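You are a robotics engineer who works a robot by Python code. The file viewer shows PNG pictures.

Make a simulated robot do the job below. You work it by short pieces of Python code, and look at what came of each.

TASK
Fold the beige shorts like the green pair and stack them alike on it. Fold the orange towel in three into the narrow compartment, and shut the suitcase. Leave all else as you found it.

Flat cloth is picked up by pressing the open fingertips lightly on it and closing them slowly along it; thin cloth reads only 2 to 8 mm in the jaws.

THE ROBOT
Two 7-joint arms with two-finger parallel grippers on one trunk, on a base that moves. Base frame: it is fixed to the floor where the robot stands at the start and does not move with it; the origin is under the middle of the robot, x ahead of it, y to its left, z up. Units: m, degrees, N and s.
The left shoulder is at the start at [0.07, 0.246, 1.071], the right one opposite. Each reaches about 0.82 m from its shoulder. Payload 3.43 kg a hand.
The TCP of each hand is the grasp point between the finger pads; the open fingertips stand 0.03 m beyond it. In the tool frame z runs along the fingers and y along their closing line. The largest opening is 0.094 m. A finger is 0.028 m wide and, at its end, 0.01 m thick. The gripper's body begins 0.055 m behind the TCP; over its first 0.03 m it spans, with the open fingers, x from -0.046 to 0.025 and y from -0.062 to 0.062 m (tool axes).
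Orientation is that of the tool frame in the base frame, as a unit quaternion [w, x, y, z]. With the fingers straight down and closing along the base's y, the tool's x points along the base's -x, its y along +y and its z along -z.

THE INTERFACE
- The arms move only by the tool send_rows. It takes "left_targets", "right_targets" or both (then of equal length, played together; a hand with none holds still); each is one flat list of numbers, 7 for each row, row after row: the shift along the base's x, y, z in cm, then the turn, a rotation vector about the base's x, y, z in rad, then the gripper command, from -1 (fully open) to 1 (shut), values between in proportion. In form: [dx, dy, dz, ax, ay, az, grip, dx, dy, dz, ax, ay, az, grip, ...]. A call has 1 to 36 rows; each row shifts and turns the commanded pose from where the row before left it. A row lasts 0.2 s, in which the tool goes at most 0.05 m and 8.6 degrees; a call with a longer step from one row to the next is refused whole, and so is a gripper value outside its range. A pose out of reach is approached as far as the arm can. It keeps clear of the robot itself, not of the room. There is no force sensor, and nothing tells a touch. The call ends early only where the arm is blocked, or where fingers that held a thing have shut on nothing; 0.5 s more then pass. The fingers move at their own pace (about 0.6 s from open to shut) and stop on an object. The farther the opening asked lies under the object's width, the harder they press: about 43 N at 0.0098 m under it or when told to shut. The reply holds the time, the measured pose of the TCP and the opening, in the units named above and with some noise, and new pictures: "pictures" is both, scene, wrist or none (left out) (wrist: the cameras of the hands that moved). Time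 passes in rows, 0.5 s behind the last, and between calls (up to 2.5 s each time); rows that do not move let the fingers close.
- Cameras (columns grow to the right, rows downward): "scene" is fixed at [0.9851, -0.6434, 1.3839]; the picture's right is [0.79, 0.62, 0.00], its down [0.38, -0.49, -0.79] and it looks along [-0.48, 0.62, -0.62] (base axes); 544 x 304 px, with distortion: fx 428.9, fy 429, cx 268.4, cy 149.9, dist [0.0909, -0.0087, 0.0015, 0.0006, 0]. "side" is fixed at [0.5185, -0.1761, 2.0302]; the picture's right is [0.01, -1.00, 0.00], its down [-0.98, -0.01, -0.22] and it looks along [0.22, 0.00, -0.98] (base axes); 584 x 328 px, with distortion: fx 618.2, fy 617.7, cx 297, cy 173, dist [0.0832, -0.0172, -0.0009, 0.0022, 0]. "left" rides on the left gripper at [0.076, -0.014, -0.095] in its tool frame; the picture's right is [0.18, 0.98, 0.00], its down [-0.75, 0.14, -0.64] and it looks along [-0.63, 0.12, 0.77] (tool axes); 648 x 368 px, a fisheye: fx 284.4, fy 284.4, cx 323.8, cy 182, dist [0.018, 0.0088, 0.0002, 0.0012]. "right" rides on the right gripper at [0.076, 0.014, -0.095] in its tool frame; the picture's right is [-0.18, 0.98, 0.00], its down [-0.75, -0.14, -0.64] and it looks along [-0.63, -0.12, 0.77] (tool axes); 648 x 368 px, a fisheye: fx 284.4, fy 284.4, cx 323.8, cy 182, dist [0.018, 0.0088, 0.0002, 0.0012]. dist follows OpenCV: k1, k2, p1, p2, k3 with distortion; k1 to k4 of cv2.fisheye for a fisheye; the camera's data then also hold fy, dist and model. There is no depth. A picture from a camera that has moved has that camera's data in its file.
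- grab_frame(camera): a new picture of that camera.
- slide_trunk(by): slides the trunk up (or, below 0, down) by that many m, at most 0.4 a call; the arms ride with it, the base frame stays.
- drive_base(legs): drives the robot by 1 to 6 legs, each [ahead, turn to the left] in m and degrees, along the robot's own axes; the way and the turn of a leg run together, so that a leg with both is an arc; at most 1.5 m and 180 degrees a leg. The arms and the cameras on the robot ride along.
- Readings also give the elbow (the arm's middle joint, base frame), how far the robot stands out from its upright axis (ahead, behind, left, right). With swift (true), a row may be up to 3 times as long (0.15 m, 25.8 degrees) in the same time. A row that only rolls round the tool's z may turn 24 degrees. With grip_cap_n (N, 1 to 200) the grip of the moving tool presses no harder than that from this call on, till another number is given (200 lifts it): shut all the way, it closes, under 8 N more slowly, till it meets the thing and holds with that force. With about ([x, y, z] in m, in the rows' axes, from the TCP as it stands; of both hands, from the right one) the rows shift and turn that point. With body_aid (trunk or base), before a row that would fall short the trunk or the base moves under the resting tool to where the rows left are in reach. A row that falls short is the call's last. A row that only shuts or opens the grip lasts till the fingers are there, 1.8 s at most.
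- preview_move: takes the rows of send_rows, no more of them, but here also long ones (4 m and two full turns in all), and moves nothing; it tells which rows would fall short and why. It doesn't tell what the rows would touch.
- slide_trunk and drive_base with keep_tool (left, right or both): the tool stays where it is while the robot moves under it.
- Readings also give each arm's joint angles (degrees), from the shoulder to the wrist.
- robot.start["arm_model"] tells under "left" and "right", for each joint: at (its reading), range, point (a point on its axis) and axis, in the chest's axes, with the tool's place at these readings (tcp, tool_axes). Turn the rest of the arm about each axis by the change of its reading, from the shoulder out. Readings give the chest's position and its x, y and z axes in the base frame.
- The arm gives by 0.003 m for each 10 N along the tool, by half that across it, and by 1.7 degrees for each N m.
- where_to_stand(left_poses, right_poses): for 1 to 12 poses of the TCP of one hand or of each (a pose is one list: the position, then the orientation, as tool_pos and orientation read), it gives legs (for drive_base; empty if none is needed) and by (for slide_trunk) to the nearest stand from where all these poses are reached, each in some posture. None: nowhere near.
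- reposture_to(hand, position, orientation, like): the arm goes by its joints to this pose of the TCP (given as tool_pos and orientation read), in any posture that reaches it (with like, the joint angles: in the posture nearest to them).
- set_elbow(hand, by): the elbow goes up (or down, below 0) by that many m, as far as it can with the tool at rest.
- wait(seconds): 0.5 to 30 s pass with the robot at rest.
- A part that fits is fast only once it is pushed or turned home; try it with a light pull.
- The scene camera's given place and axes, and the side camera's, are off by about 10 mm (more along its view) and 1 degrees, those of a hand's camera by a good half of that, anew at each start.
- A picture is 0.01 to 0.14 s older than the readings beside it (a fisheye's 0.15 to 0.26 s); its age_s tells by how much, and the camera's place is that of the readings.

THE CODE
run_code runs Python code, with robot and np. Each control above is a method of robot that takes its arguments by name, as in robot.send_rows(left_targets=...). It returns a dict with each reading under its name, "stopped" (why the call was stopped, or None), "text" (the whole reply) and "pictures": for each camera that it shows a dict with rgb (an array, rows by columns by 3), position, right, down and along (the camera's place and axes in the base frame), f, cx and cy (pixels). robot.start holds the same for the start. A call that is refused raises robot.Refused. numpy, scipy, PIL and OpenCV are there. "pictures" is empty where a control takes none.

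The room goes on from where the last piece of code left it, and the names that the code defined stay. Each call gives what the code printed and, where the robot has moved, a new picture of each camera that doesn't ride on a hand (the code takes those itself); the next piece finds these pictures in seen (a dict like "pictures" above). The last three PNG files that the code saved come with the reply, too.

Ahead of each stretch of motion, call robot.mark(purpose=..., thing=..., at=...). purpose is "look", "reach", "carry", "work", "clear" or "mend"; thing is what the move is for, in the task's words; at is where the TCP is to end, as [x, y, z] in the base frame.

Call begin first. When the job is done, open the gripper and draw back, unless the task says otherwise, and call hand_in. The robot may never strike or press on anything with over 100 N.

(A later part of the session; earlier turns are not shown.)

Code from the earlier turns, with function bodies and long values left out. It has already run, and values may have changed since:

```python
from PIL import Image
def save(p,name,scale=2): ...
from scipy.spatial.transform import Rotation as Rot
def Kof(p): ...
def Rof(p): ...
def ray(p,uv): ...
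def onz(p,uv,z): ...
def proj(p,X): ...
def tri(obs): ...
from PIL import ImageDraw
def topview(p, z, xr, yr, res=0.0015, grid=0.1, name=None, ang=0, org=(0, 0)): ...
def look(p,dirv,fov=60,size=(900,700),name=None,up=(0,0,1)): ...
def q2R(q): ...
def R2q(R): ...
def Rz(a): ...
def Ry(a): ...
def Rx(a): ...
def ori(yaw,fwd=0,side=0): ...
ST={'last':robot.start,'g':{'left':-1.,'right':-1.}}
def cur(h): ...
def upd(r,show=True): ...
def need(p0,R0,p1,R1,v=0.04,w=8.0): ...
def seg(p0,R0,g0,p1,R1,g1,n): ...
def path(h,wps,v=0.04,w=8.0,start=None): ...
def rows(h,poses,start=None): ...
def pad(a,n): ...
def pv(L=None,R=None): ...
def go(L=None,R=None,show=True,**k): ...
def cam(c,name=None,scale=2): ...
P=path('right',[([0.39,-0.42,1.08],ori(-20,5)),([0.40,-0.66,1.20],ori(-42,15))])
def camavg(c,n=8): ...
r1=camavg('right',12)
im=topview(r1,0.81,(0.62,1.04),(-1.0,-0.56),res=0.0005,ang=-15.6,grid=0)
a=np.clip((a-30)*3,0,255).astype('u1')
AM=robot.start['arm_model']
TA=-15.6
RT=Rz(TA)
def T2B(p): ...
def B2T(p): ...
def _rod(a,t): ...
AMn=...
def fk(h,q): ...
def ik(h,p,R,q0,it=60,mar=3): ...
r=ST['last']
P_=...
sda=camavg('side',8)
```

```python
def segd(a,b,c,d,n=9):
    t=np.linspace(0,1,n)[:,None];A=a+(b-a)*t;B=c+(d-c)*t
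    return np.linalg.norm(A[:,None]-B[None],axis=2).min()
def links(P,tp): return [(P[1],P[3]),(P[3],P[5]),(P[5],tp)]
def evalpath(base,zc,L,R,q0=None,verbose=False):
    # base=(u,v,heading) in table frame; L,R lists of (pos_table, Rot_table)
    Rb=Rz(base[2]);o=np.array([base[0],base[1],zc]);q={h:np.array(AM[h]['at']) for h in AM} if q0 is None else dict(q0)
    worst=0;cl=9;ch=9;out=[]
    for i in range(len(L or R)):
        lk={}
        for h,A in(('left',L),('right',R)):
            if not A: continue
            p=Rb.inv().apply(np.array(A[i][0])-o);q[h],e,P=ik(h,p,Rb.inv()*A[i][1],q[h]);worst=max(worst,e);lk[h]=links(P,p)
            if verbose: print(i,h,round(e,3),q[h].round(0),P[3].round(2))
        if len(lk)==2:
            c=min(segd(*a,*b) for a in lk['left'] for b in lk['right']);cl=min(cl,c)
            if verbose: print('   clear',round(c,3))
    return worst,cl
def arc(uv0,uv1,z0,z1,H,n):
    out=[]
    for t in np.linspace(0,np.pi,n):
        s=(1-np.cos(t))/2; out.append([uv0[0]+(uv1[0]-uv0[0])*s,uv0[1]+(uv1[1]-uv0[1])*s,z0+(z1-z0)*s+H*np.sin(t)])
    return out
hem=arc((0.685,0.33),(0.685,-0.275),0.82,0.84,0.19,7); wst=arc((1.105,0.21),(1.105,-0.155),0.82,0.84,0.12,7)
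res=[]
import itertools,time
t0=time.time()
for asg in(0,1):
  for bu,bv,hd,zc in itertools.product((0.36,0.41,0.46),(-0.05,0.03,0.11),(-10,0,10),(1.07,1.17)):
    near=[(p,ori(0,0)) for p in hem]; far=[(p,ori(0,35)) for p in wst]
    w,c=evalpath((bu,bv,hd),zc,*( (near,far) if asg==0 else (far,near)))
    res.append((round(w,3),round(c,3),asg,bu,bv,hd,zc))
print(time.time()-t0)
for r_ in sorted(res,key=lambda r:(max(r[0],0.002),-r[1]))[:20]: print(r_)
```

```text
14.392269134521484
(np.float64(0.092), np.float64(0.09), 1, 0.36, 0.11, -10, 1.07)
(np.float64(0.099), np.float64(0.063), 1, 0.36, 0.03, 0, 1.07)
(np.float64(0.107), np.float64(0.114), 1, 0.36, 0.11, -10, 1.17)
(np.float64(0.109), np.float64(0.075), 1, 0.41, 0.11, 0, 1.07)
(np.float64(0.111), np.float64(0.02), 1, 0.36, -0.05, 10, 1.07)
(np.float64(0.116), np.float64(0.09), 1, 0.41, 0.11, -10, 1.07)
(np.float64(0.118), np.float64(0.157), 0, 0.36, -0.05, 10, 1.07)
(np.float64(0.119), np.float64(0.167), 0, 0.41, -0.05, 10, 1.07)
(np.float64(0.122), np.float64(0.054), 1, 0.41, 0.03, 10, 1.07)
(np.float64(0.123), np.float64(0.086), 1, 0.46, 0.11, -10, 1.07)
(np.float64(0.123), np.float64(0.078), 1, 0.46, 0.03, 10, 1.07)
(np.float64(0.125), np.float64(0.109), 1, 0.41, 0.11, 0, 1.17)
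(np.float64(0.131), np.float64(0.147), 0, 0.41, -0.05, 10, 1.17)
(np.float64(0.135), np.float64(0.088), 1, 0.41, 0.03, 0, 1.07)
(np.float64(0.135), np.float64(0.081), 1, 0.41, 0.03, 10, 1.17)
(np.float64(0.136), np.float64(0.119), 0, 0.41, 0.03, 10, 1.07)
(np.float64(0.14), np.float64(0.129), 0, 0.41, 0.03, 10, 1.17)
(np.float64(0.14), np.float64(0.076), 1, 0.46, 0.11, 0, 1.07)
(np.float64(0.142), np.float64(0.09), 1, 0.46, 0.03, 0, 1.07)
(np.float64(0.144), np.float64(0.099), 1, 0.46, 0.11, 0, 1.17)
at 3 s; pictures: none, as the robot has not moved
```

```python
near=[(p,ori(0,0)) for p in hem]; far=[(p,ori(0,35)) for p in wst]
evalpath((0.41,0.03,0),1.10,near,far,verbose=True)
evalpath((0.41,0.03,0),1.10,far,near,verbose=True)
```

```text
0 left 0.169 [152.  74.  -4. 104. -27. -85.  25.] [0.13 0.52 0.06]
0 right 0.075 [ 97. -19.  48.  51. -90. -47.  99.] [ 0.34 -0.13  0.01]
   clear 0.335
1 left 0.179 [152.  30.   5. 104.   7. -93.  35.] [0.21 0.39 0.21]
1 right 0.038 [ 91. -19.  67.  38. -89. -63.  85.] [ 0.34 -0.13 -0.  ]
   clear 0.233
2 left 0.148 [152.   4.  33. 104.  15. -98.  69.] [0.23 0.25 0.25]
2 right 0.0 [ 94. -16.  73.  33. -80. -72.  76.] [ 0.34 -0.14  0.01]
   clear 0.114
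3 left 0.0 [162.  10.  60. 126.  -7. -67.  90.] [0.17 0.27 0.27]
3 right 0.0 [102.   5.  71.  60. -82. -72.  82.] [ 0.36 -0.24  0.05]
   clear 0.226
4 left 0.0 [154. -17.  66.  97.  -1. -69.  96.] [0.2  0.14 0.24]
4 right 0.0 [103.  20.  69.  73. -85. -68.  79.] [ 0.35 -0.32  0.05]
   clear 0.144
5 left 0.053 [107. -17.  83.  87. -49. -82. 123.] [0.33 0.14 0.07]
5 right 0.0 [100.  30.  67.  77. -91. -61.  75.] [ 0.33 -0.37  0.04]
   clear 0.13
6 left 0.081 [ 80. -17.  83.  85. -77. -82. 126.] [ 0.33  0.14 -0.05]
6 right 0.0 [ 95.  31.  65.  76. -97. -54.  74.] [ 0.33 -0.37  0.01]
   clear 0.165
0 left 0.0 [115.   1.  13.  74. -59. -16.  63.] [0.34 0.25 0.1 ]
0 right 0.149 [117. -19.  53.  92.  -4. -26.  49.] [ 0.32 -0.13  0.11]
   clear 0.173
1 left 0.0 [122.   3.  19.  76. -55. -25.  61.] [0.33 0.25 0.13]
1 right 0.068 [  85.  -19.   95.   80.  -65. -109.  141.] [ 0.33 -0.13  0.04]
   clear 0.111
2 left 0.0 [125.  -2.  25.  72. -48. -35.  64.] [0.32 0.22 0.14]
2 right 0.0 [  96.   -8.   99.   99.  -42. -120.  149.] [ 0.35 -0.18  0.03]
   clear 0.087
3 left 0.0 [121. -12.  30.  59. -41. -46.  67.] [0.32 0.17 0.12]
3 right 0.0 [  98.   21.  104.  126.  -30. -123.  150.] [ 0.35 -0.33  0.05]
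   clear 0.173
4 left 0.0 [ 99. -19.  61.  30. -68. -69.  74.] [0.33 0.13 0.03]
4 right 0.072 [  81.   42.  118.  126.    2. -161.  161.] [ 0.3  -0.42 -0.02]
   clear 0.185
5 left 0.043 [  85.  -19.   86.   30. -101.  -70.   80.] [ 0.33  0.12 -0.04]
5 right 0.095 [  59.   72.  126.  126.  -21. -143.  112.] [ 0.18 -0.51 -0.04]
   clear 0.245
6 left 0.065 [  79.  -19.   84.   30. -109.  -63.   82.] [ 0.32  0.12 -0.07]
6 right 0.082 [  23.   83.  142.  126.  -55. -111.   77.] [ 0.11 -0.53 -0.04]
   clear 0.288
at 3 s; pictures: none, as the robot has not moved
```

```python
def ik(h,p,R,q0,it=80,mar=3):
    m=AMn[h];q=np.array(q0,float);Rm=R.as_matrix();lo=m['rg'][:,0]+mar;hi=m['rg'][:,1]-mar
    for _ in range(it):
        tp,TR,P,A=fk(h,q); e=np.r_[p-tp,0.2*Rot.from_matrix(Rm@TR.T).as_rotvec()]
        ne=np.linalg.norm(e)
        if ne<3e-4: break
        es=e*min(1,0.04/ne)
        J=np.vstack([np.cross(A,tp-P).T,0.2*A.T]); w=np.ones(7)
        for k in range(4):
            Jw=J*w; dq=np.degrees(w*(Jw.T@np.linalg.solve(Jw@Jw.T+3e-4*np.eye(6),es)))
            bad=((q<=lo+1e-6)&(dq<0))|((q>=hi-1e-6)&(dq>0))
            if not bad.any(): break
            w[bad]=0
        qn=np.clip(q+dq,lo,hi)
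        if np.abs(qn-q).max()<0.01: break
        q=qn
    return q,ne,P
res=[]
for asg in(0,1):
  for bu,bv,hd,zc in itertools.product((0.33,0.38,0.43,0.48),(-0.05,0.03,0.11),(-10,0,10),(1.07,1.17)):
    near=[(p,ori(0,15)) for p in hem]; far=[(p,ori(0,45)) for p in wst]
    w,c=evalpath((bu,bv,hd),zc,*( (near,far) if asg==0 else (far,near)))
    res.append((round(float(w),3),round(float(c),3),asg,bu,bv,hd,zc))
for r_ in sorted(res,key=lambda r:(max(r[0],0.002),-r[1]))[:14]: print(r_)
```

```text
(0.062, 0.113, 1, 0.43, 0.11, -10, 1.17)
(0.075, 0.079, 1, 0.48, 0.11, -10, 1.07)
(0.076, 0.061, 1, 0.38, 0.11, -10, 1.07)
(0.077, 0.056, 1, 0.43, 0.11, -10, 1.07)
(0.079, 0.106, 1, 0.38, 0.11, -10, 1.17)
(0.081, 0.125, 0, 0.38, -0.05, 10, 1.17)
(0.083, 0.128, 0, 0.43, -0.05, 10, 1.17)
(0.088, 0.065, 1, 0.33, 0.11, -10, 1.07)
(0.091, 0.06, 1, 0.43, 0.11, 0, 1.07)
(0.105, 0.119, 0, 0.48, -0.05, 10, 1.17)
(0.105, 0.107, 0, 0.48, -0.05, 0, 1.07)
(0.105, 0.048, 1, 0.38, 0.03, 10, 1.07)
(0.106, 0.117, 1, 0.43, 0.11, 0, 1.17)
(0.108, 0.106, 0, 0.43, -0.05, 0, 1.17)
at 3 s; pictures: none, as the robot has not moved
```

```python
hem=arc((0.69,0.33),(0.69,-0.28),0.82,0.84,0.17,7); wst=arc((1.105,0.21),(1.105,-0.16),0.82,0.84,0.11,7)
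Ln=[(p,ori(0,10,s)) for p,s in zip(hem,(0,0,0,0,-5,-10,-10))]
Rf=[(p,ori(y,f,0)) for p,y,f in zip(wst,(15,15,10,5,0,0,0),(35,35,35,35,35,35,35))]
res=[]
for bu,bv,zc in itertools.product((0.38,0.41,0.44),(-0.16,-0.12,-0.08,-0.04),(1.07,1.14)):
    a=[(evalpath((bu,bv,hd),zc,Ln[:3],Rf[:3]),hd) for hd in(15,25,35)]
    b=[(evalpath((bu,bv,hd),zc,Ln[3:],Rf[3:]),hd) for hd in(-8,0,8)]
    f=lambda a:' '.join('%d:%.3f/%.2f'%(hd,w,c) for (w,c),hd in a)
    print(bu,bv,zc,'|',f(a),'|',f(b))
```

```text
0.38 -0.16 1.07 | 15:0.192/0.32 25:0.178/0.28 35:0.136/0.27 | -8:0.106/0.08 0:0.058/0.13 8:0.025/0.16
0.38 -0.16 1.14 | 15:0.213/0.33 25:0.201/0.28 35:0.118/0.27 | -8:0.115/0.09 0:0.059/0.12 8:0.026/0.16
0.38 -0.12 1.07 | 15:0.150/0.30 25:0.151/0.27 35:0.005/0.25 | -8:0.076/0.07 0:0.036/0.13 8:0.005/0.14
0.38 -0.12 1.14 | 15:0.172/0.30 25:0.153/0.27 35:0.082/0.25 | -8:0.079/0.07 0:0.038/0.13 8:0.006/0.16
0.38 -0.08 1.07 | 15:0.109/0.27 25:0.022/0.27 35:0.000/0.23 | -8:0.051/0.08 0:0.016/0.11 8:0.000/0.09
0.38 -0.08 1.14 | 15:0.132/0.27 25:0.125/0.27 35:0.000/0.23 | -8:0.052/0.07 0:0.018/0.12 8:0.000/0.11
0.38 -0.04 1.07 | 15:0.057/0.25 25:0.000/0.25 35:0.000/0.21 | -8:0.031/0.07 0:0.000/0.10 8:0.049/0.07
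0.38 -0.04 1.14 | 15:0.092/0.30 25:0.049/0.26 35:0.000/0.22 | -8:0.033/0.07 0:0.000/0.11 8:0.034/0.10
0.41 -0.16 1.07 | 15:0.090/0.30 25:0.123/0.31 35:0.052/0.28 | -8:0.094/0.13 0:0.041/0.16 8:0.012/0.17
0.41 -0.16 1.14 | 15:0.102/0.30 25:0.142/0.31 35:0.107/0.28 | -8:0.087/0.11 0:0.054/0.16 8:0.029/0.18
0.41 -0.12 1.07 | 15:0.077/0.29 25:0.028/0.28 35:0.000/0.27 | -8:0.063/0.12 0:0.024/0.14 8:0.002/0.12
0.41 -0.12 1.14 | 15:0.075/0.28 25:0.121/0.28 35:0.001/0.26 | -8:0.068/0.12 0:0.042/0.15 8:0.018/0.14
0.41 -0.08 1.07 | 15:0.091/0.29 25:0.001/0.30 35:0.000/0.25 | -8:0.033/0.11 0:0.009/0.13 8:0.000/0.09
0.41 -0.08 1.14 | 15:0.107/0.30 25:0.047/0.27 35:0.000/0.25 | -8:0.050/0.12 0:0.026/0.15 8:0.003/0.12
0.41 -0.04 1.07 | 15:0.014/0.31 25:0.000/0.27 35:0.000/0.24 | -8:0.013/0.10 0:0.000/0.08 8:0.051/0.07
0.41 -0.04 1.14 | 15:0.057/0.25 25:0.000/0.27 35:0.000/0.24 | -8:0.030/0.11 0:0.007/0.11 8:0.045/0.11
0.44 -0.16 1.07 | 15:0.077/0.31 25:0.035/0.33 35:0.000/0.29 | -8:0.077/0.16 0:0.054/0.17 8:0.031/0.16
0.44 -0.16 1.14 | 15:0.088/0.31 25:0.097/0.33 35:0.027/0.29 | -8:0.100/0.16 0:0.074/0.18 8:0.049/0.19
0.44 -0.12 1.07 | 15:0.094/0.32 25:0.010/0.33 35:0.000/0.28 | -8:0.064/0.15 0:0.041/0.15 8:0.019/0.12
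0.44 -0.12 1.14 | 15:0.060/0.30 25:0.022/0.33 35:0.000/0.28 | -8:0.086/0.15 0:0.061/0.17 8:0.037/0.14
0.44 -0.08 1.07 | 15:0.111/0.33 25:0.000/0.30 35:0.000/0.27 | -8:0.046/0.13 0:0.025/0.11 8:0.004/0.09
0.44 -0.08 1.14 | 15:0.039/0.30 25:0.007/0.30 35:0.000/0.27 | -8:0.066/0.14 0:0.043/0.14 8:0.020/0.12
0.44 -0.04 1.07 | 15:0.030/0.30 25:0.000/0.28 35:0.000/0.25 | -8:0.025/0.12 0:0.006/0.08 8:0.056/0.07
0.44 -0.04 1.14 | 15:0.036/0.30 25:0.005/0.28 35:0.000/0.26 | -8:0.043/0.13 0:0.021/0.11 8:0.052/0.10
at 3 s; pictures: none, as the robot has not moved
```

```python
def baseT():
    b=ST['last']['robot x, y, heading']; p=B2T([b[0],b[1],0]); return np.array([p[0],p[1],b[2]-TA])
def curT(h): p,R=cur(h); return B2T(p),RT.inv()*R
def W(p,R=None,g=None,n=None):
    w=(None if p is None else T2B(p),None if R is None else RT*R,g); return w if n is None else w+(n,)
def markT(purpose,thing,p): robot.mark(purpose=purpose,thing=thing,at=[round(float(x),3) for x in T2B(p)])
def drive(legs,**k):
    r=robot.drive_base(legs=legs,**k); upd(r); print('baseT',baseT(),'stands',r['stands out']); 
    if r['stopped']: print(r['text'])
    return r
markT('reach','beige shorts',[1.105,0.21,0.83])
drive([[0,-29.2],[0.419,0]])
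r2=camavg('right',6); save(r2,'right.png'); l2=camavg('left',6); save(l2,'left.png')
```

```text
t 7.5 stopped None base [0.3627, -0.2027, -29.2] chest z 1.0714
  left [0.8292, -0.3258, 1.0009] [0.001, 0.253, 0.967, 0.0] open 0.0939 J [152.2, 17.4, 34.9, 103.7, -10.7, -76.6, 63.1] elb [0.712, -0.036, 1.309]
  right [0.3876, -0.9735, 1.2003] [0.107, 0.579, 0.805, -0.076] open 0.0939 J [153.3, 13.3, -66.3, 59.1, 55.7, -100.3, 10.2] elb [0.376, -0.599, 1.312]
baseT [  0.4038  -0.0977 -13.6   ] stands [0.52, 0.27, 0.39, 0.72]
at 8 s; pictures: scene, side, right.png, left.png
```

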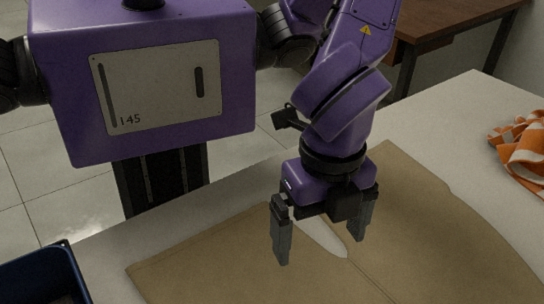

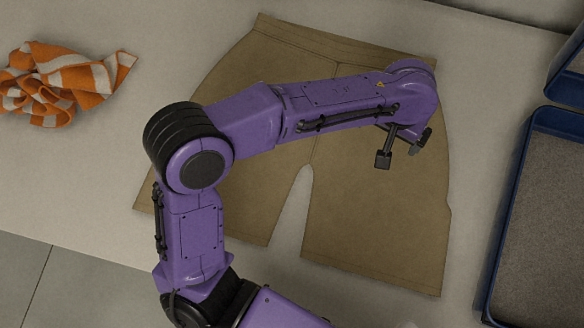

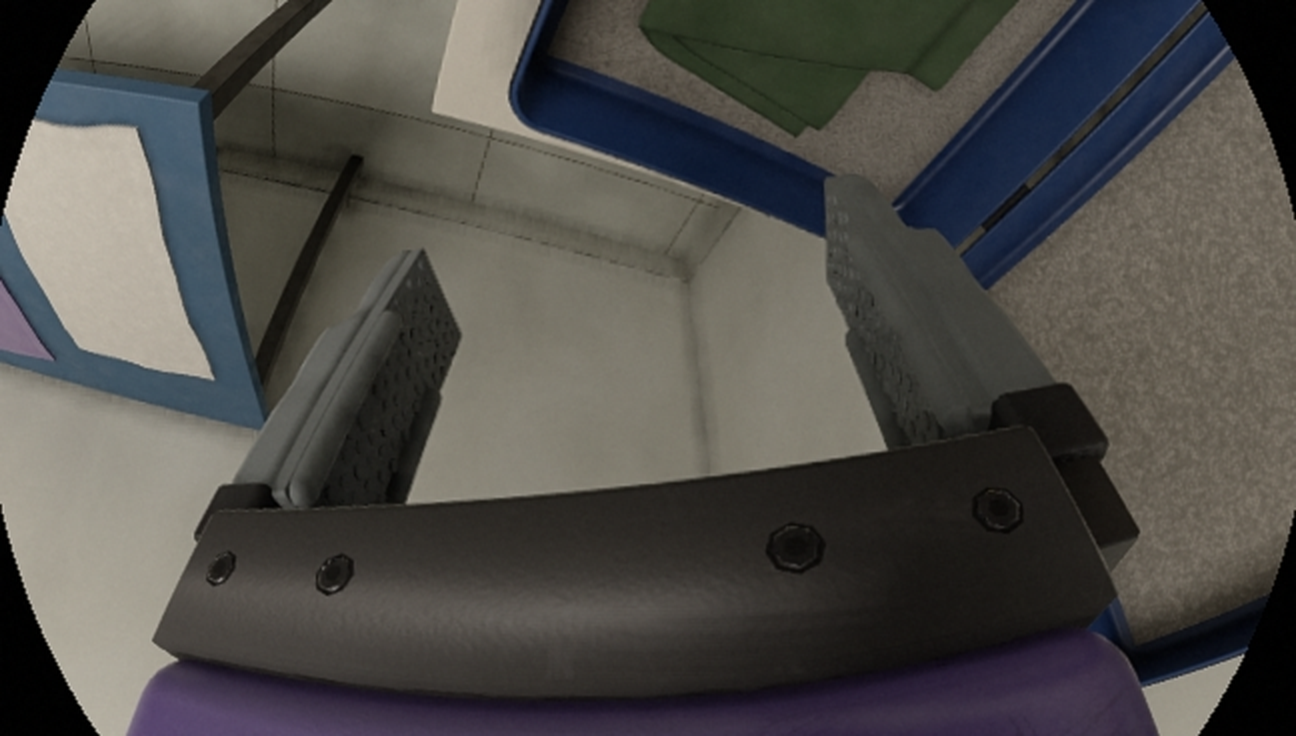

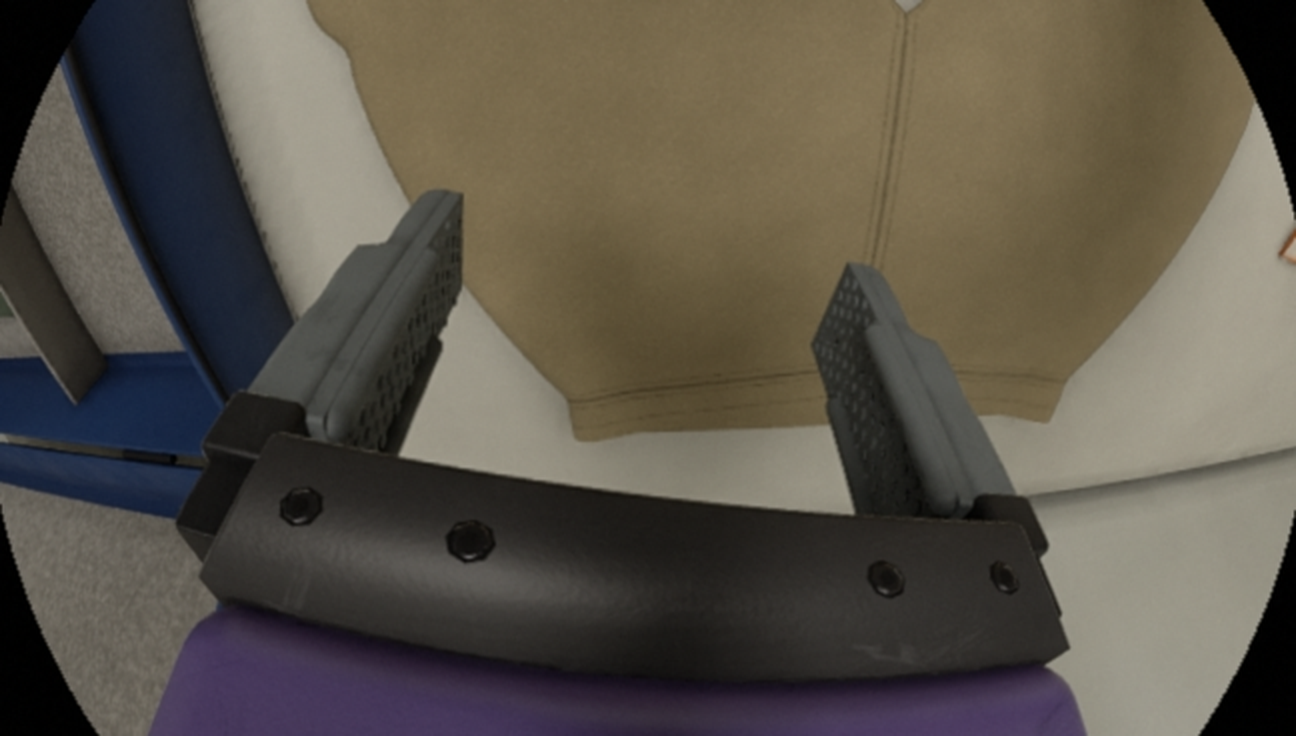

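```python
def crop(p,box,s=6,gain=1.0,name=None,step=10,pts=None):
    x0,y0,x1,y1=box; a=np.clip(p['rgb'][y0:y1,x0:x1].astype(float)*gain,0,255).astype('u1')
    im=Image.fromarray(a).resize(((x1-x0)*s,(y1-y0)*s),Image.BICUBIC); d=ImageDraw.Draw(im,'RGBA')
    for x in range(-(-x0//step)*step,x1,step):
        u=(x-x0+0.5)*s; d.line([(u,0),(u,8)],fill='yellow'); d.text((u+2,8),str(x),fill='yellow')
    for y in range(-(-y0//step)*step,y1,step):
        v=(y-y0+0.5)*s; d.line([(0,v),(8,v)],fill='yellow'); d.text((9,v-5),str(y),fill='yellow')
    if pts is not None:
        for u,v in pts:
            u=(u-x0+0.5)*s;v=(v-y0+0.5)*s; d.ellipse([u-2,v-2,u+2,v+2],outline='red')
    if name: im.save(name)
    return im
crop(r2,(200,0,540,150),4,1.7,'a.png',20)
crop(r1,(120,0,530,250),3,1.4,'b.png',20)
sd2=camavg('side',6); sc2=camavg('scene',6)
crop(l2,(0,0,648,260),2,1.4,'c.png',20)
```

```text
at 8 s; pictures: a.png, b.png, c.png
```

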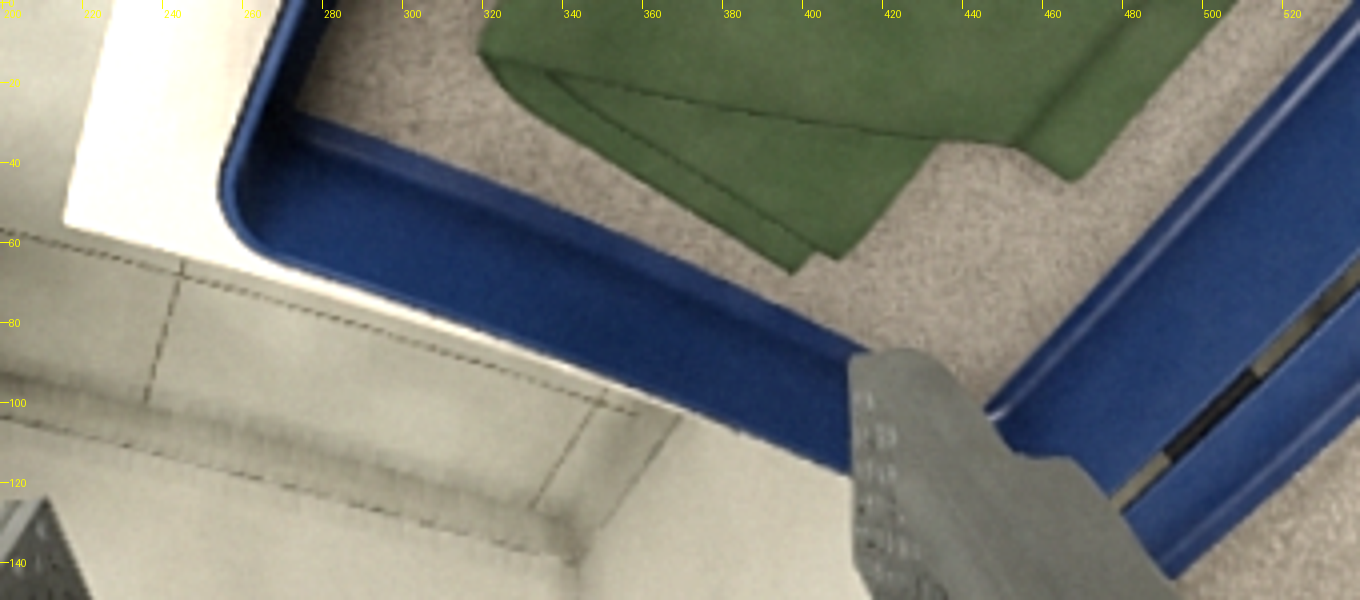

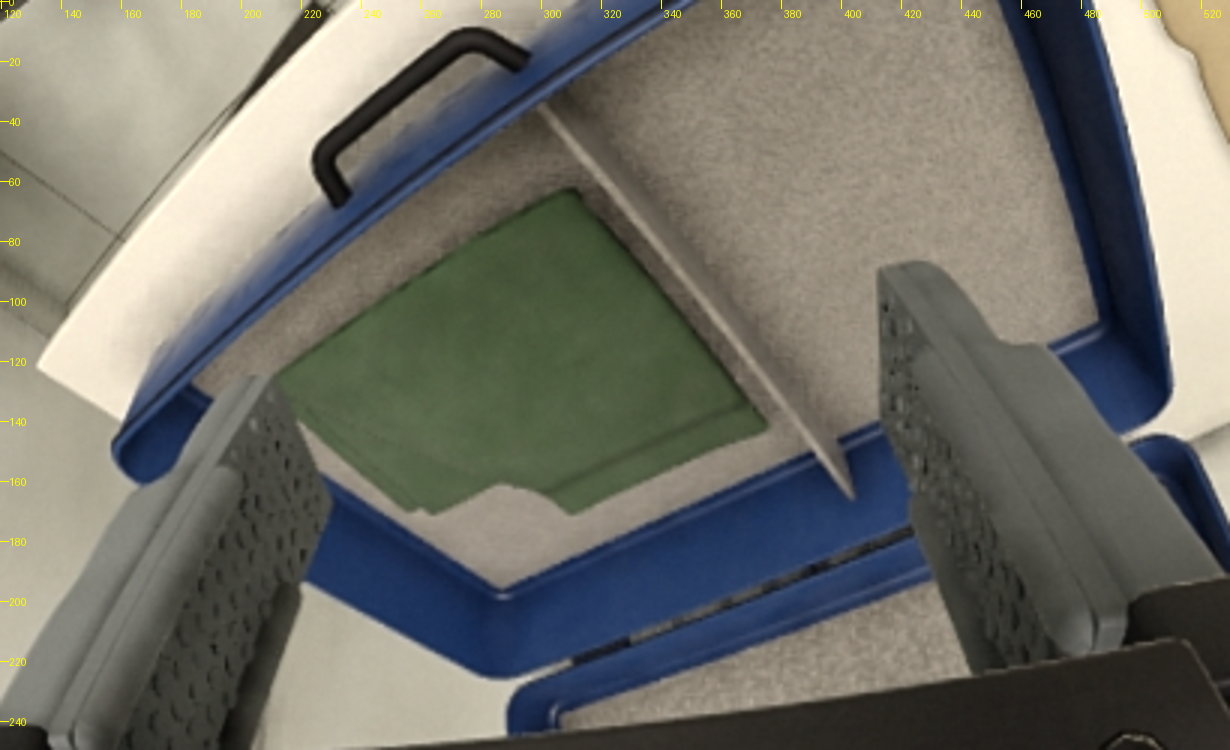

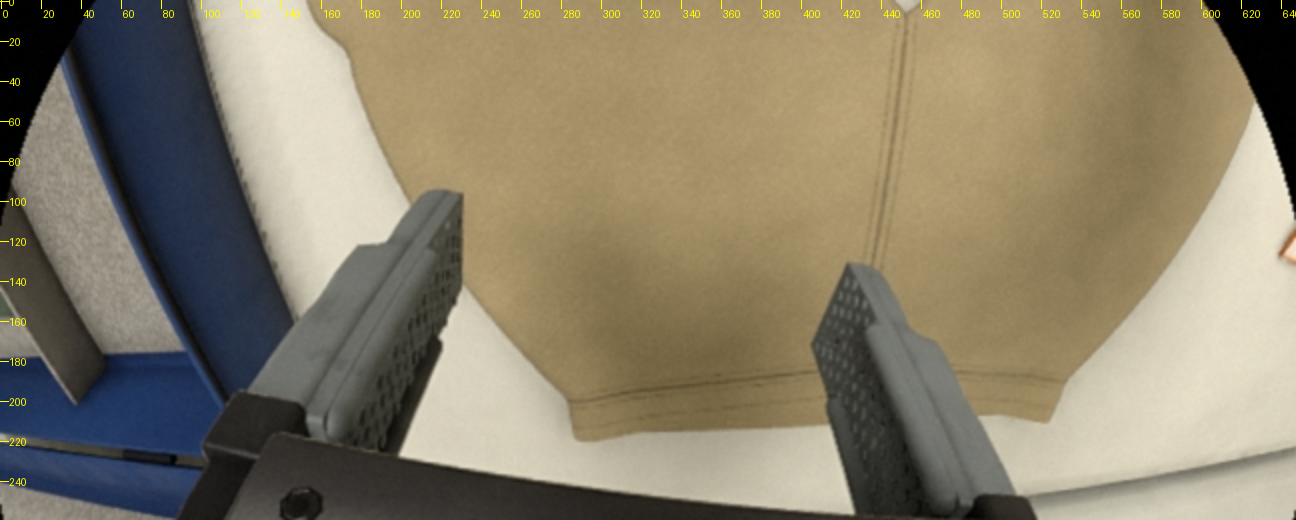

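```python
def pre(p,R,dh):
    b=baseT(); o=np.array([b[0],b[1],0]); Rr=Rz(-dh); return o+Rr.apply(np.array(p)-o),Rr*R
dh=45.6
pl,Rl=pre([0.68,0.32,0.98],ori(0,5),dh); pr,Rr=pre([0.93,0.10,1.06],ori(15,25),dh)
print(pl,pr)
GOPEN=lambda w: 1-2*w/0.094
PL=path('left',[W(pl,Rl,GOPEN(0.055),12)]); PR=path('right',[W([0.76,-0.56,1.14],ori(-42,20),-0.6,7),W(pr,Rr,GOPEN(0.055),7)])
print(curT('right')[0]); pv(PL,PR)
```

```text
[ 0.8955 -0.0028  0.98  ] [ 0.9132 -0.3353  1.06  ]
[ 0.6351 -0.8334  1.2003]
rows 14 right hand would fall short: row 6, 7, 8, 9, 10, 11, 12, 13, 14 (row 6: the arm would meet the robot's body; short by 0.022 m and 1.0 degrees; another posture of the arm reaches the last pose; with body_aid the robot looks for a place from which the rows are in reach)
at 8 s; pictures: scene, side
```

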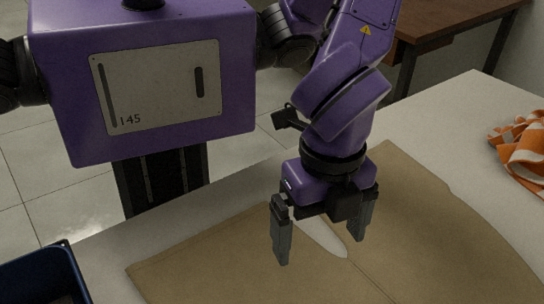

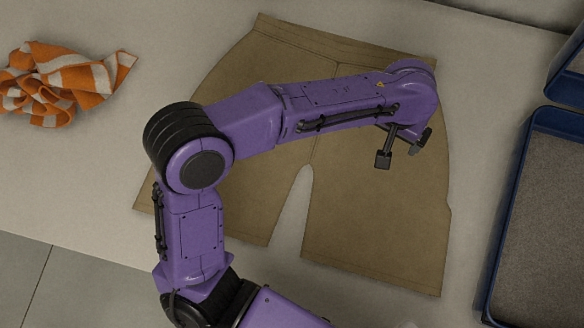

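```python
for mid,Rm in (([0.76,-0.60,1.08],ori(-45,30)),([0.76,-0.60,1.12],ori(-55,25)),([0.78,-0.60,1.10],ori(-35,30))):
    pr,Rr=pre([0.95,0.10,1.05],ori(15,30),dh)
    PR=path('right',[W(mid,Rm,-0.6,7),W(pr,Rr,GOPEN(0.055),7)]); pv(PL,PR)
```

```text
rows 14 right hand would fall short: row 7, 8, 9, 10, 11, 12, 13, 14 (row 7: the arm would meet the robot's body; short by 0.038 m and 2.0 degrees; another posture of the arm reaches the last pose; with body_aid the robot looks for a place from which the rows are in reach)
rows 14 right hand would fall short: row 7, 8, 9, 10, 11, 12, 13, 14 (row 7: the arm would meet the robot's body; short by 0.026 m and 1.0 degrees; another posture of the arm reaches the last pose; with body_aid the robot looks for a place from which the rows are in reach)
rows 14 right hand would fall short: row 7, 8, 9, 10, 11, 12, 13, 14 (row 7: the arm would meet the robot's body; short by 0.013 m and 1.0 degrees; another posture of the arm reaches the last pose; with body_aid the robot looks for a place from which the rows are in reach)
at 8 s; pictures: scene, side
```

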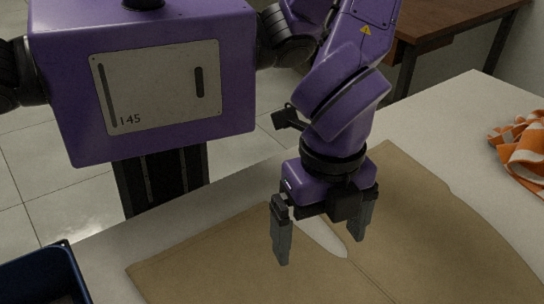

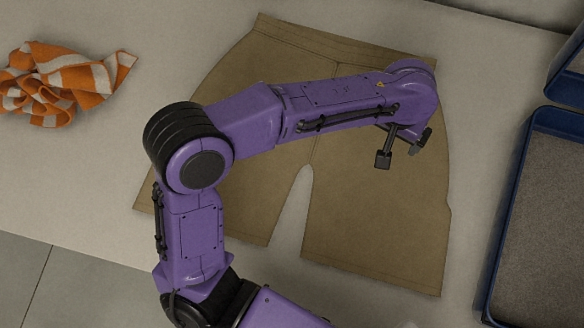

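```python
def chestT():
    b=baseT(); return np.array([b[0],b[1],ST['last']['chest position'][2]]),Rz(b[2])
def toC(p,R,base=None,zc=None):
    o,Rb=chestT()
    if base is not None: o=np.array([base[0],base[1],o[2]]);Rb=Rz(base[2])
    if zc is not None: o=np.array([o[0],o[1],zc])
    return Rb.inv().apply(np.array(p)-o),Rb.inv()*R
def simpath(h,P,q=None,base=None,zc=None,every=1):
    q=np.array(ST['last'][h+'_joint angles']) if q is None else q
    for i,(p,R,g) in enumerate(P):
        q,e,Pj=ik(h,*toC(B2T(p),RT.inv()*R,base,zc),q)
        if i%every==0 or i==len(P)-1: print(i,round(e,3),q.round(0),'elb',Pj[3].round(2))
    return q
simpath('right',PR,every=2)
def postures(h,p,R,base=None,zc=None,n=60,seed=0):
    rng=np.random.default_rng(seed);out=[];pc,Rc=toC(p,R,base,zc);m=AMn[h]
    for _ in range(n):
        q0=np.array([rng.uniform(20,165),rng.uniform(-15,80),rng.uniform(-100,120),rng.uniform(30,120),rng.uniform(-100,100),rng.uniform(-100,60),rng.uniform(-120,120)])
        q,e,Pj=ik(h,pc,Rc,q0,it=120)
        if e<1e-3: out.append((q,Pj[3]))
    return sorted(out,key=lambda o:o[1][2])
for q,e in postures('right',pr,Rr)[::2]: print(q.round(0),e.round(2))
```

```text
0 0.0 [155.   5. -65.  72.  55. -92.   3.] elb [ 0.2  -0.3   0.25]
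2 0.0 [157.  -9. -61.  90.  57. -79.  -7.] elb [ 0.2  -0.23  0.26]
4 0.0 [160. -20. -53. 104.  62. -69. -14.] elb [ 0.18 -0.17  0.26]
6 0.012 [167. -20. -37. 110.  54. -56. -14.] elb [ 0.16 -0.16  0.27]
8 0.027 [167. -20. -24. 106.  45. -54.   2.] elb [ 0.16 -0.16  0.26]
10 0.027 [167. -20.  -9. 102.  32. -51.  21.] elb [ 0.16 -0.15  0.26]
12 0.01 [167. -20.   4. 100.  18. -47.  40.] elb [ 0.16 -0.15  0.26]
13 0.0 [166. -20.  10.  97.  11. -46.  48.] elb [ 0.16 -0.14  0.26]
[  94.   31.  108.   97.  -67. -131.  123.] [ 0.33 -0.37  0.03]
[ 107.   33.   93.   97.   37.  117. -140.] [ 0.32 -0.38  0.08]
[ 115.   33.   83.   97.  -63. -108.  114.] [ 0.3  -0.38  0.11]
[ 128.   30.   68.   97.   63.   95. -128.] [ 0.29 -0.37  0.15]
[ 132.   29.   63.   97.   69.   91. -127.] [ 0.28 -0.36  0.17]
[139.  25.  54.  97. -54. -83. 103.] [ 0.26 -0.35  0.19]
[ 144.   22.   48.   97.   86.   77. -124.] [ 0.25 -0.33  0.21]
[ 149.   16.   41.   97.   97.   69. -124.] [ 0.23 -0.31  0.23]
[154.  10.  33.  97. -37. -62.  87.] [ 0.22 -0.28  0.25]
[155.   9.  33.  97. -36. -61.  86.] [ 0.22 -0.27  0.25]
[ 156.    7.   31.   97.  114.   59. -127.] [ 0.21 -0.27  0.25]
[156.   6.  30.  97. -33. -58.  83.] [ 0.21 -0.26  0.25]
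[166. -20.  10.  97.  11. -46.  48.] [ 0.16 -0.14  0.26]
[166. -20.  10.  97.  11. -46.  48.] [ 0.16 -0.14  0.26]
[166. -20.  10.  97.  11. -46.  48.] [ 0.16 -0.14  0.26]
[166. -20.  10.  97.  11. -46.  48.] [ 0.16 -0.14  0.26]
[166. -20.  10.  97.  11. -46.  48.] [ 0.16 -0.14  0.26]
[166. -20.  10.  97.  11. -46.  48.] [ 0.16 -0.14  0.26]
[166. -20.  10.  97.  11. -46.  48.] [ 0.16 -0.14  0.26]
[166. -19.  10.  97.  10. -46.  49.] [ 0.16 -0.15  0.26]
[165. -18.  11.  97.   7. -46.  51.] [ 0.17 -0.15  0.26]
[165. -17.  12.  97.   6. -46.  52.] [ 0.17 -0.16  0.26]
[165. -14.  14.  97.  -0. -47.  56.] [ 0.17 -0.17  0.26]
[164. -13.  15.  97.  -2. -47.  58.] [ 0.17 -0.17  0.26]
[162.  -5.  20.  97. -16. -50.  69.] [ 0.19 -0.21  0.26]
at 8 s; pictures: none, as the robot has not moved
```

```python
def jpath(h,q1,n=11):
    o,Rb=chestT(); q0=np.array(ST['last'][h+'_joint angles'])
    for t in np.linspace(0,1,n):
        tp,TR,Pj,A=fk(h,q0+(np.array(q1)-q0)*t); print(round(t,1),(o+Rb.apply(tp)).round(2),'zaxis',Rb.apply(TR[:,2]).round(2),'elb',(o+Rb.apply(Pj[3])).round(2))
q1,e,_=ik('right',*toC(pr,Rr),[132,29,63,97,-58,-92,107]); print(q1,e); jpath('right',q1)
```

```text
[131.5419  28.9634  63.5006  97.3717 -57.7211 -91.1135 107.1041] 0.00010464961769611391
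0.0 [ 0.64 -0.83  1.2 ] zaxis [ 0.15 -0.22 -0.97] elb [ 0.52 -0.48  1.31]
0.1 [ 0.67 -0.81  1.13] zaxis [ 0.02 -0.09 -1.  ] elb [ 0.53 -0.48  1.3 ]
0.2 [ 0.71 -0.77  1.07] zaxis [-0.11 -0.02 -0.99] elb [ 0.55 -0.49  1.29]
0.3 [ 0.74 -0.73  1.02] zaxis [-0.22  0.   -0.97] elb [ 0.56 -0.49  1.28]
0.4 [ 0.77 -0.68  0.99] zaxis [-0.3  -0.03 -0.95] elb [ 0.56 -0.5   1.28]
0.5 [ 0.8  -0.63  0.96] zaxis [-0.33 -0.1  -0.94] elb [ 0.57 -0.5   1.27]
0.6 [ 0.83 -0.58  0.95] zaxis [-0.3  -0.19 -0.94] elb [ 0.58 -0.5   1.26]
0.7 [ 0.86 -0.52  0.95] zaxis [-0.19 -0.27 -0.94] elb [ 0.58 -0.51  1.25]
0.8 [ 0.89 -0.47  0.97] zaxis [-0.02 -0.31 -0.95] elb [ 0.59 -0.51  1.25]
0.9 [ 0.91 -0.41  1.  ] zaxis [ 0.19 -0.31 -0.93] elb [ 0.59 -0.51  1.24]
1.0 [ 0.93 -0.35  1.05] zaxis [ 0.43 -0.25 -0.87] elb [ 0.59 -0.52  1.24]
at 8 s; pictures: none, as the robot has not moved
```

```python
pr,Rr=pre([0.97,0.10,1.15],ori(15,38),dh)
q1,e,_=ik('right',*toC(pr,Rr),[132,29,63,80,-58,-92,107]); print(pr,q1,e); jpath('right',q1)
print(B2T(tri([(r1,(404,165)),(l2,(38,201))])[0]),tri([(r1,(404,165)),(l2,(38,201))])[1])
for a,b in(((310.5,170.5),(467.5,44.5)),((263,170.5),(408.5,64)),((257,169.5),(397.5,67.5)),((132,121.5),(215.5,55.5)),((183,127.5),(273,27)),((310.5,207.5),(0,0)))[:5]:
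    X,e=tri([(r1,a),(r2,b)]); print(B2T(X),e)
```

```text
[ 0.9412 -0.3639  1.15  ] [137.8348  27.303   66.3975  89.3593 -55.496  -96.9346 102.617 ] 8.309158775048615e-06
0.0 [ 0.64 -0.83  1.2 ] zaxis [ 0.15 -0.22 -0.97] elb [ 0.52 -0.48  1.31]
0.1 [ 0.68 -0.81  1.14] zaxis [ 0.04 -0.1  -0.99] elb [ 0.53 -0.48  1.3 ]
0.2 [ 0.72 -0.77  1.09] zaxis [-0.08 -0.04 -1.  ] elb [ 0.54 -0.49  1.3 ]
0.3 [ 0.75 -0.73  1.05] zaxis [-0.18 -0.03 -0.98] elb [ 0.55 -0.49  1.29]
0.4 [ 0.79 -0.68  1.03] zaxis [-0.24 -0.06 -0.97] elb [ 0.56 -0.49  1.28]
0.5 [ 0.82 -0.63  1.01] zaxis [-0.25 -0.14 -0.96] elb [ 0.56 -0.49  1.28]
0.6 [ 0.85 -0.58  1.01] zaxis [-0.2  -0.22 -0.95] elb [ 0.57 -0.49  1.27]
0.7 [ 0.88 -0.53  1.02] zaxis [-0.08 -0.3  -0.95] elb [ 0.57 -0.5   1.27]
0.8 [ 0.91 -0.47  1.05] zaxis [ 0.09 -0.35 -0.93] elb [ 0.57 -0.5   1.27]
0.9 [ 0.93 -0.42  1.09] zaxis [ 0.3  -0.36 -0.88] elb [ 0.57 -0.5   1.27]
1.0 [ 0.94 -0.36  1.15] zaxis [ 0.53 -0.31 -0.79] elb [ 0.57 -0.5   1.26]
[ 1.0284 -0.6096  0.8577] [0.0027, 0.0027]
[ 0.94   -0.8254  0.8243] [0.0011, 0.0011]
[ 0.8607 -0.9175  0.8254] [0.0023, 0.0023]
[ 0.8551 -0.9383  0.8134] [0.0003, 0.0003]
[ 0.5294 -1.0398  0.808 ] [0.0016, 0.0016]
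[ 0.6198 -0.938   0.8337] [0.0066, 0.0066]
at 8 s; pictures: none, as the robot has not moved
```

```python
def repost(h,p,R,like=None):
    kw=dict(hand=h,position=[float(x) for x in T2B(p)],orientation=R2q(RT*R))
    if like is not None: kw['like']=[float(x) for x in like]
    r=robot.reposture_to(**kw); upd(r); 
    if r['stopped']: print(r['text'])
    return r
markT('reach','beige shorts',[1.105,0.21,0.83])
repost('right',pr,Rr,q1)
r3=camavg('right',6)
if ST['last']['stopped'] is None:
    drive([[0,45.6]])
r4=camavg('right',6); save(r4,'right.png'); l4=camavg('left',6); save(l4,'left.png'); save(r3,'a.png')
sd4=camavg('side',6); sc4=camavg('scene',6); rd4=ST['last']
```

```text
t 11.3 stopped None base [0.3628, -0.2028, -29.2] chest z 1.0709
  left [0.831, -0.3268, 0.9998] [0.0, 0.253, 0.967, 0.0] open 0.0939 J [152.3, 17.4, 34.9, 103.6, -10.6, -76.7, 63.1] elb [0.712, -0.036, 1.309]
  right [0.8094, -0.6038, 1.1503] [0.298, 0.371, 0.87, -0.128] open 0.0939 J [142.1, 25.4, 61.0, 89.3, -52.9, -92.6, 100.3] elb [0.412, -0.628, 1.277]
t 14.1 stopped None base [0.3625, -0.2052, 16.6] chest z 1.0709
  left [0.7769, 0.0467, 0.9996] [0.0, -0.144, 0.99, 0.0] open 0.0939 J [152.4, 17.4, 34.8, 103.7, -10.6, -76.6, 63.0] elb [0.486, 0.164, 1.309]
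  right [0.9608, -0.1622, 1.1496] [0.325, 0.003, 0.946, -0.003] open 0.0939 J [142.2, 25.4, 60.8, 89.5, -52.9, -92.4, 100.3] elb [0.702, -0.465, 1.277]
baseT [ 0.4043 -0.1002 32.2   ] stands [0.63, 0.27, 0.39, 0.42]
at 14 s; pictures: scene, side, right.png, left.png, a.png
```

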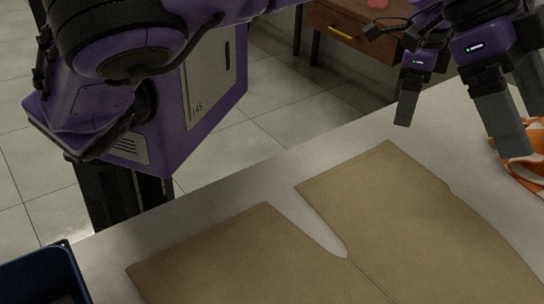

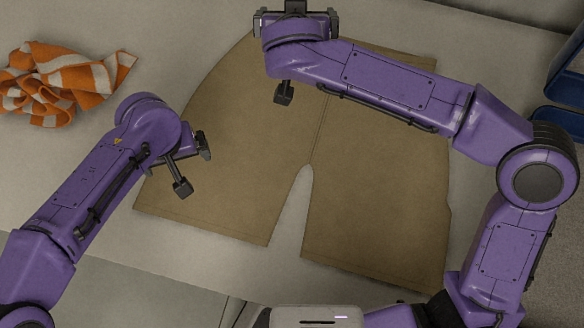

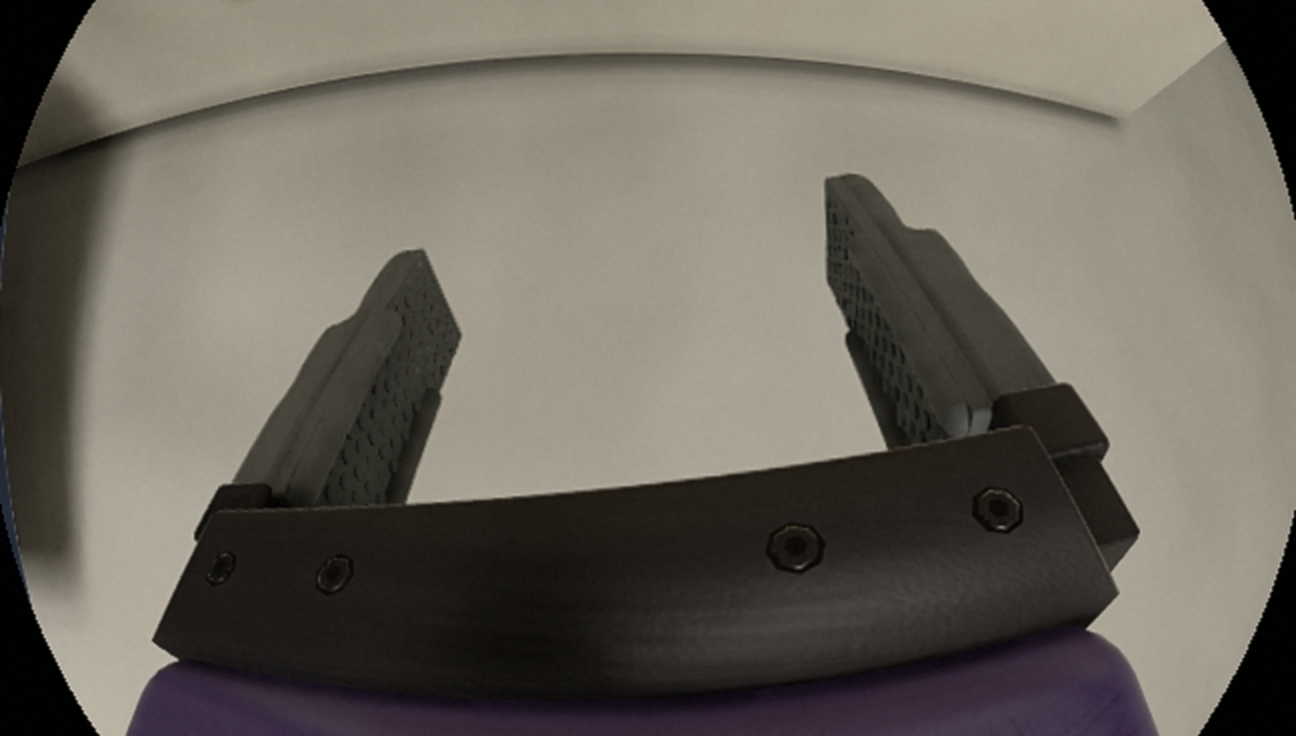

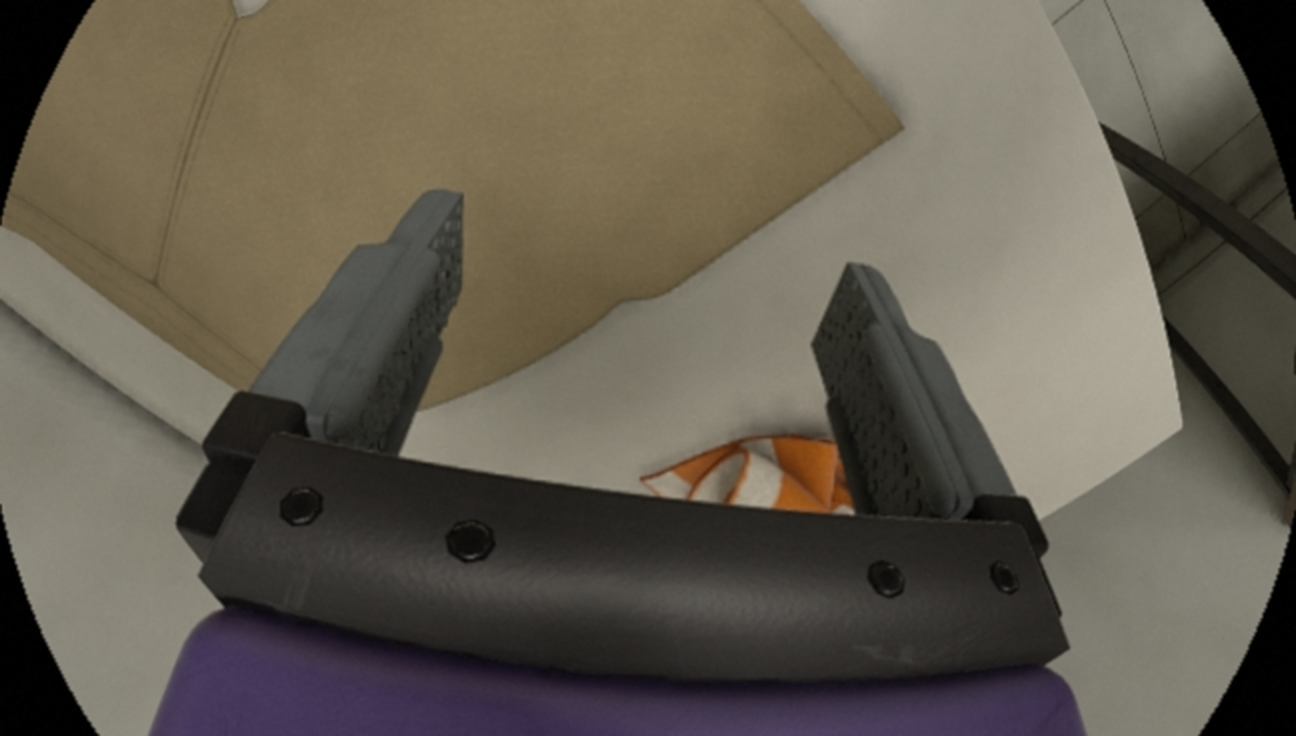

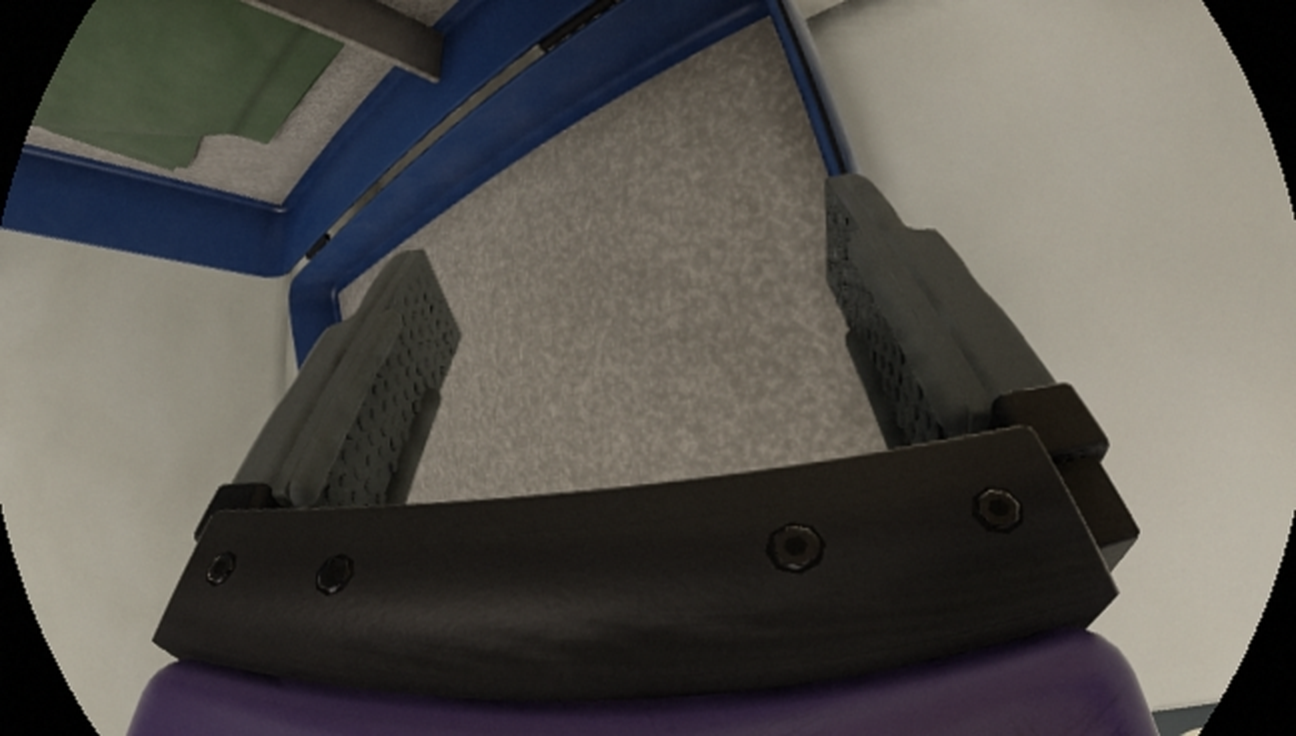

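```python
print(B2T(onz(l4,[(451.5,63.5),(119,8),(78,141),(320,240),(591,214)],0.795)))
print(B2T(onz(l2,[(288,220),(524,210.5),(453,6)],0.795)))
print(B2T(onz(sda,[(132.5,208),(308.5,164),(338.5,62.5),(138,57.5),(259.5,12),(436.5,57.5)],0.795)))
PL=path('left',[W([0.69,0.33,0.89],ori(-5,5),GOPEN(0.06),10)]); PR=path('right',[W([1.085,0.205,0.89],ori(12,28),GOPEN(0.06),10)])
pv(PL,PR); simpath('right',PR,every=3); simpath('left',PL,every=3)
```

```text
[[0.639  0.359  0.795 ]
 [0.8323 0.0304 0.795 ]
 [1.0639 0.0314 0.795 ]
 [0.9605 0.4538 0.795 ]
 [0.5271 0.8699 0.795 ]]
[[ 1.1358 -0.1608  0.795 ]
 [ 1.1484  0.2619  0.795 ]
 [ 0.8299  0.0463  0.795 ]]
[[ 0.6492  0.3445  0.795 ]
 [ 0.8359  0.0292  0.795 ]
 [ 1.0667  0.0292  0.795 ]
 [ 0.9579  0.4406  0.795 ]
 [ 1.1307  0.224   0.795 ]
 [ 1.1342 -0.1669  0.795 ]]
rows 10 every row is in reach
0 0.0 [138.  24.  60.  87. -55. -90. 100.] elb [ 0.26 -0.34  0.2 ]
3 0.0 [128.  19.  58.  79. -61. -83.  98.] elb [ 0.3  -0.32  0.16]
6 0.0 [115.  12.  57.  65. -63. -78.  92.] elb [ 0.34 -0.28  0.11]
9 0.0 [ 99.   1.  59.  38. -63. -75.  80.] elb [ 0.36 -0.22  0.03]
0 0.0 [151.  20.  34. 105. -14. -75.  59.] elb [0.22 0.33 0.23]
3 0.0 [149.  26.  33. 110. -24. -70.  48.] elb [0.23 0.36 0.22]
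6 0.0 [146.  32.  31. 113. -33. -65.  37.] elb [0.23 0.39 0.2 ]
9 0.0 [142.  38.  29. 115. -43. -62.  26.] elb [0.24 0.41 0.17]
at 14 s; pictures: scene, side
```

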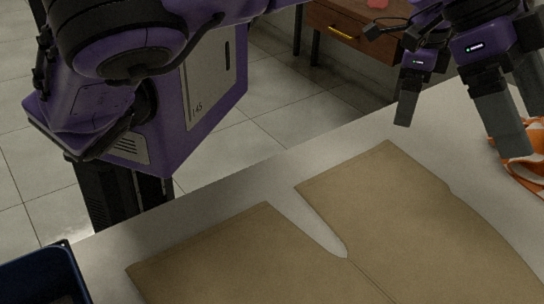

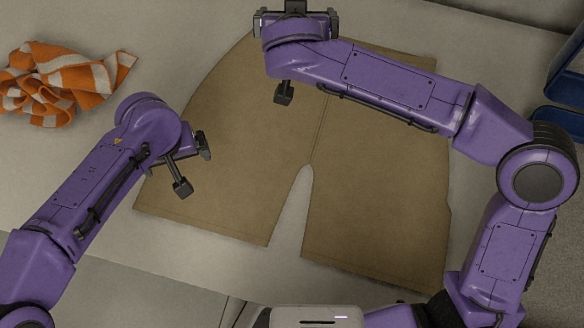

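```python
PL=path('left',[W([0.685,0.335,0.90],ori(-5,5),GOPEN(0.06),10)]); PR=path('right',[W([1.075,0.205,0.90],ori(12,28),GOPEN(0.06),10)])
go(PL,PR)
r5=camavg('right',6); save(r5,'right.png'); l5=camavg('left',6); save(l5,'left.png')
sd5=camavg('side',6); sc5=camavg('scene',6); rd5=ST['last']
```

```text
t 16.7 stopped None base [0.3625, -0.2052, 16.6] chest z 1.0716
  left [0.7497, 0.1382, 0.8996] [0.045, 0.179, 0.983, -0.008] open 0.06 J [144.3, 39.5, 28.9, 115.6, -42.1, -63.6, 25.6] elb [0.461, 0.263, 1.245]
  right [1.0904, -0.0915, 0.8995] [0.24, 0.029, 0.97, -0.008] open 0.06 J [102.9, 2.6, 56.6, 43.9, -61.1, -74.5, 83.3] elb [0.773, -0.326, 1.121]
  err left [-0.0002 -0.0002 -0.0004] 0.2
  err right [-0.0001  0.0001 -0.0005] 0.3
at 17 s; pictures: scene, side, right.png, left.png
```

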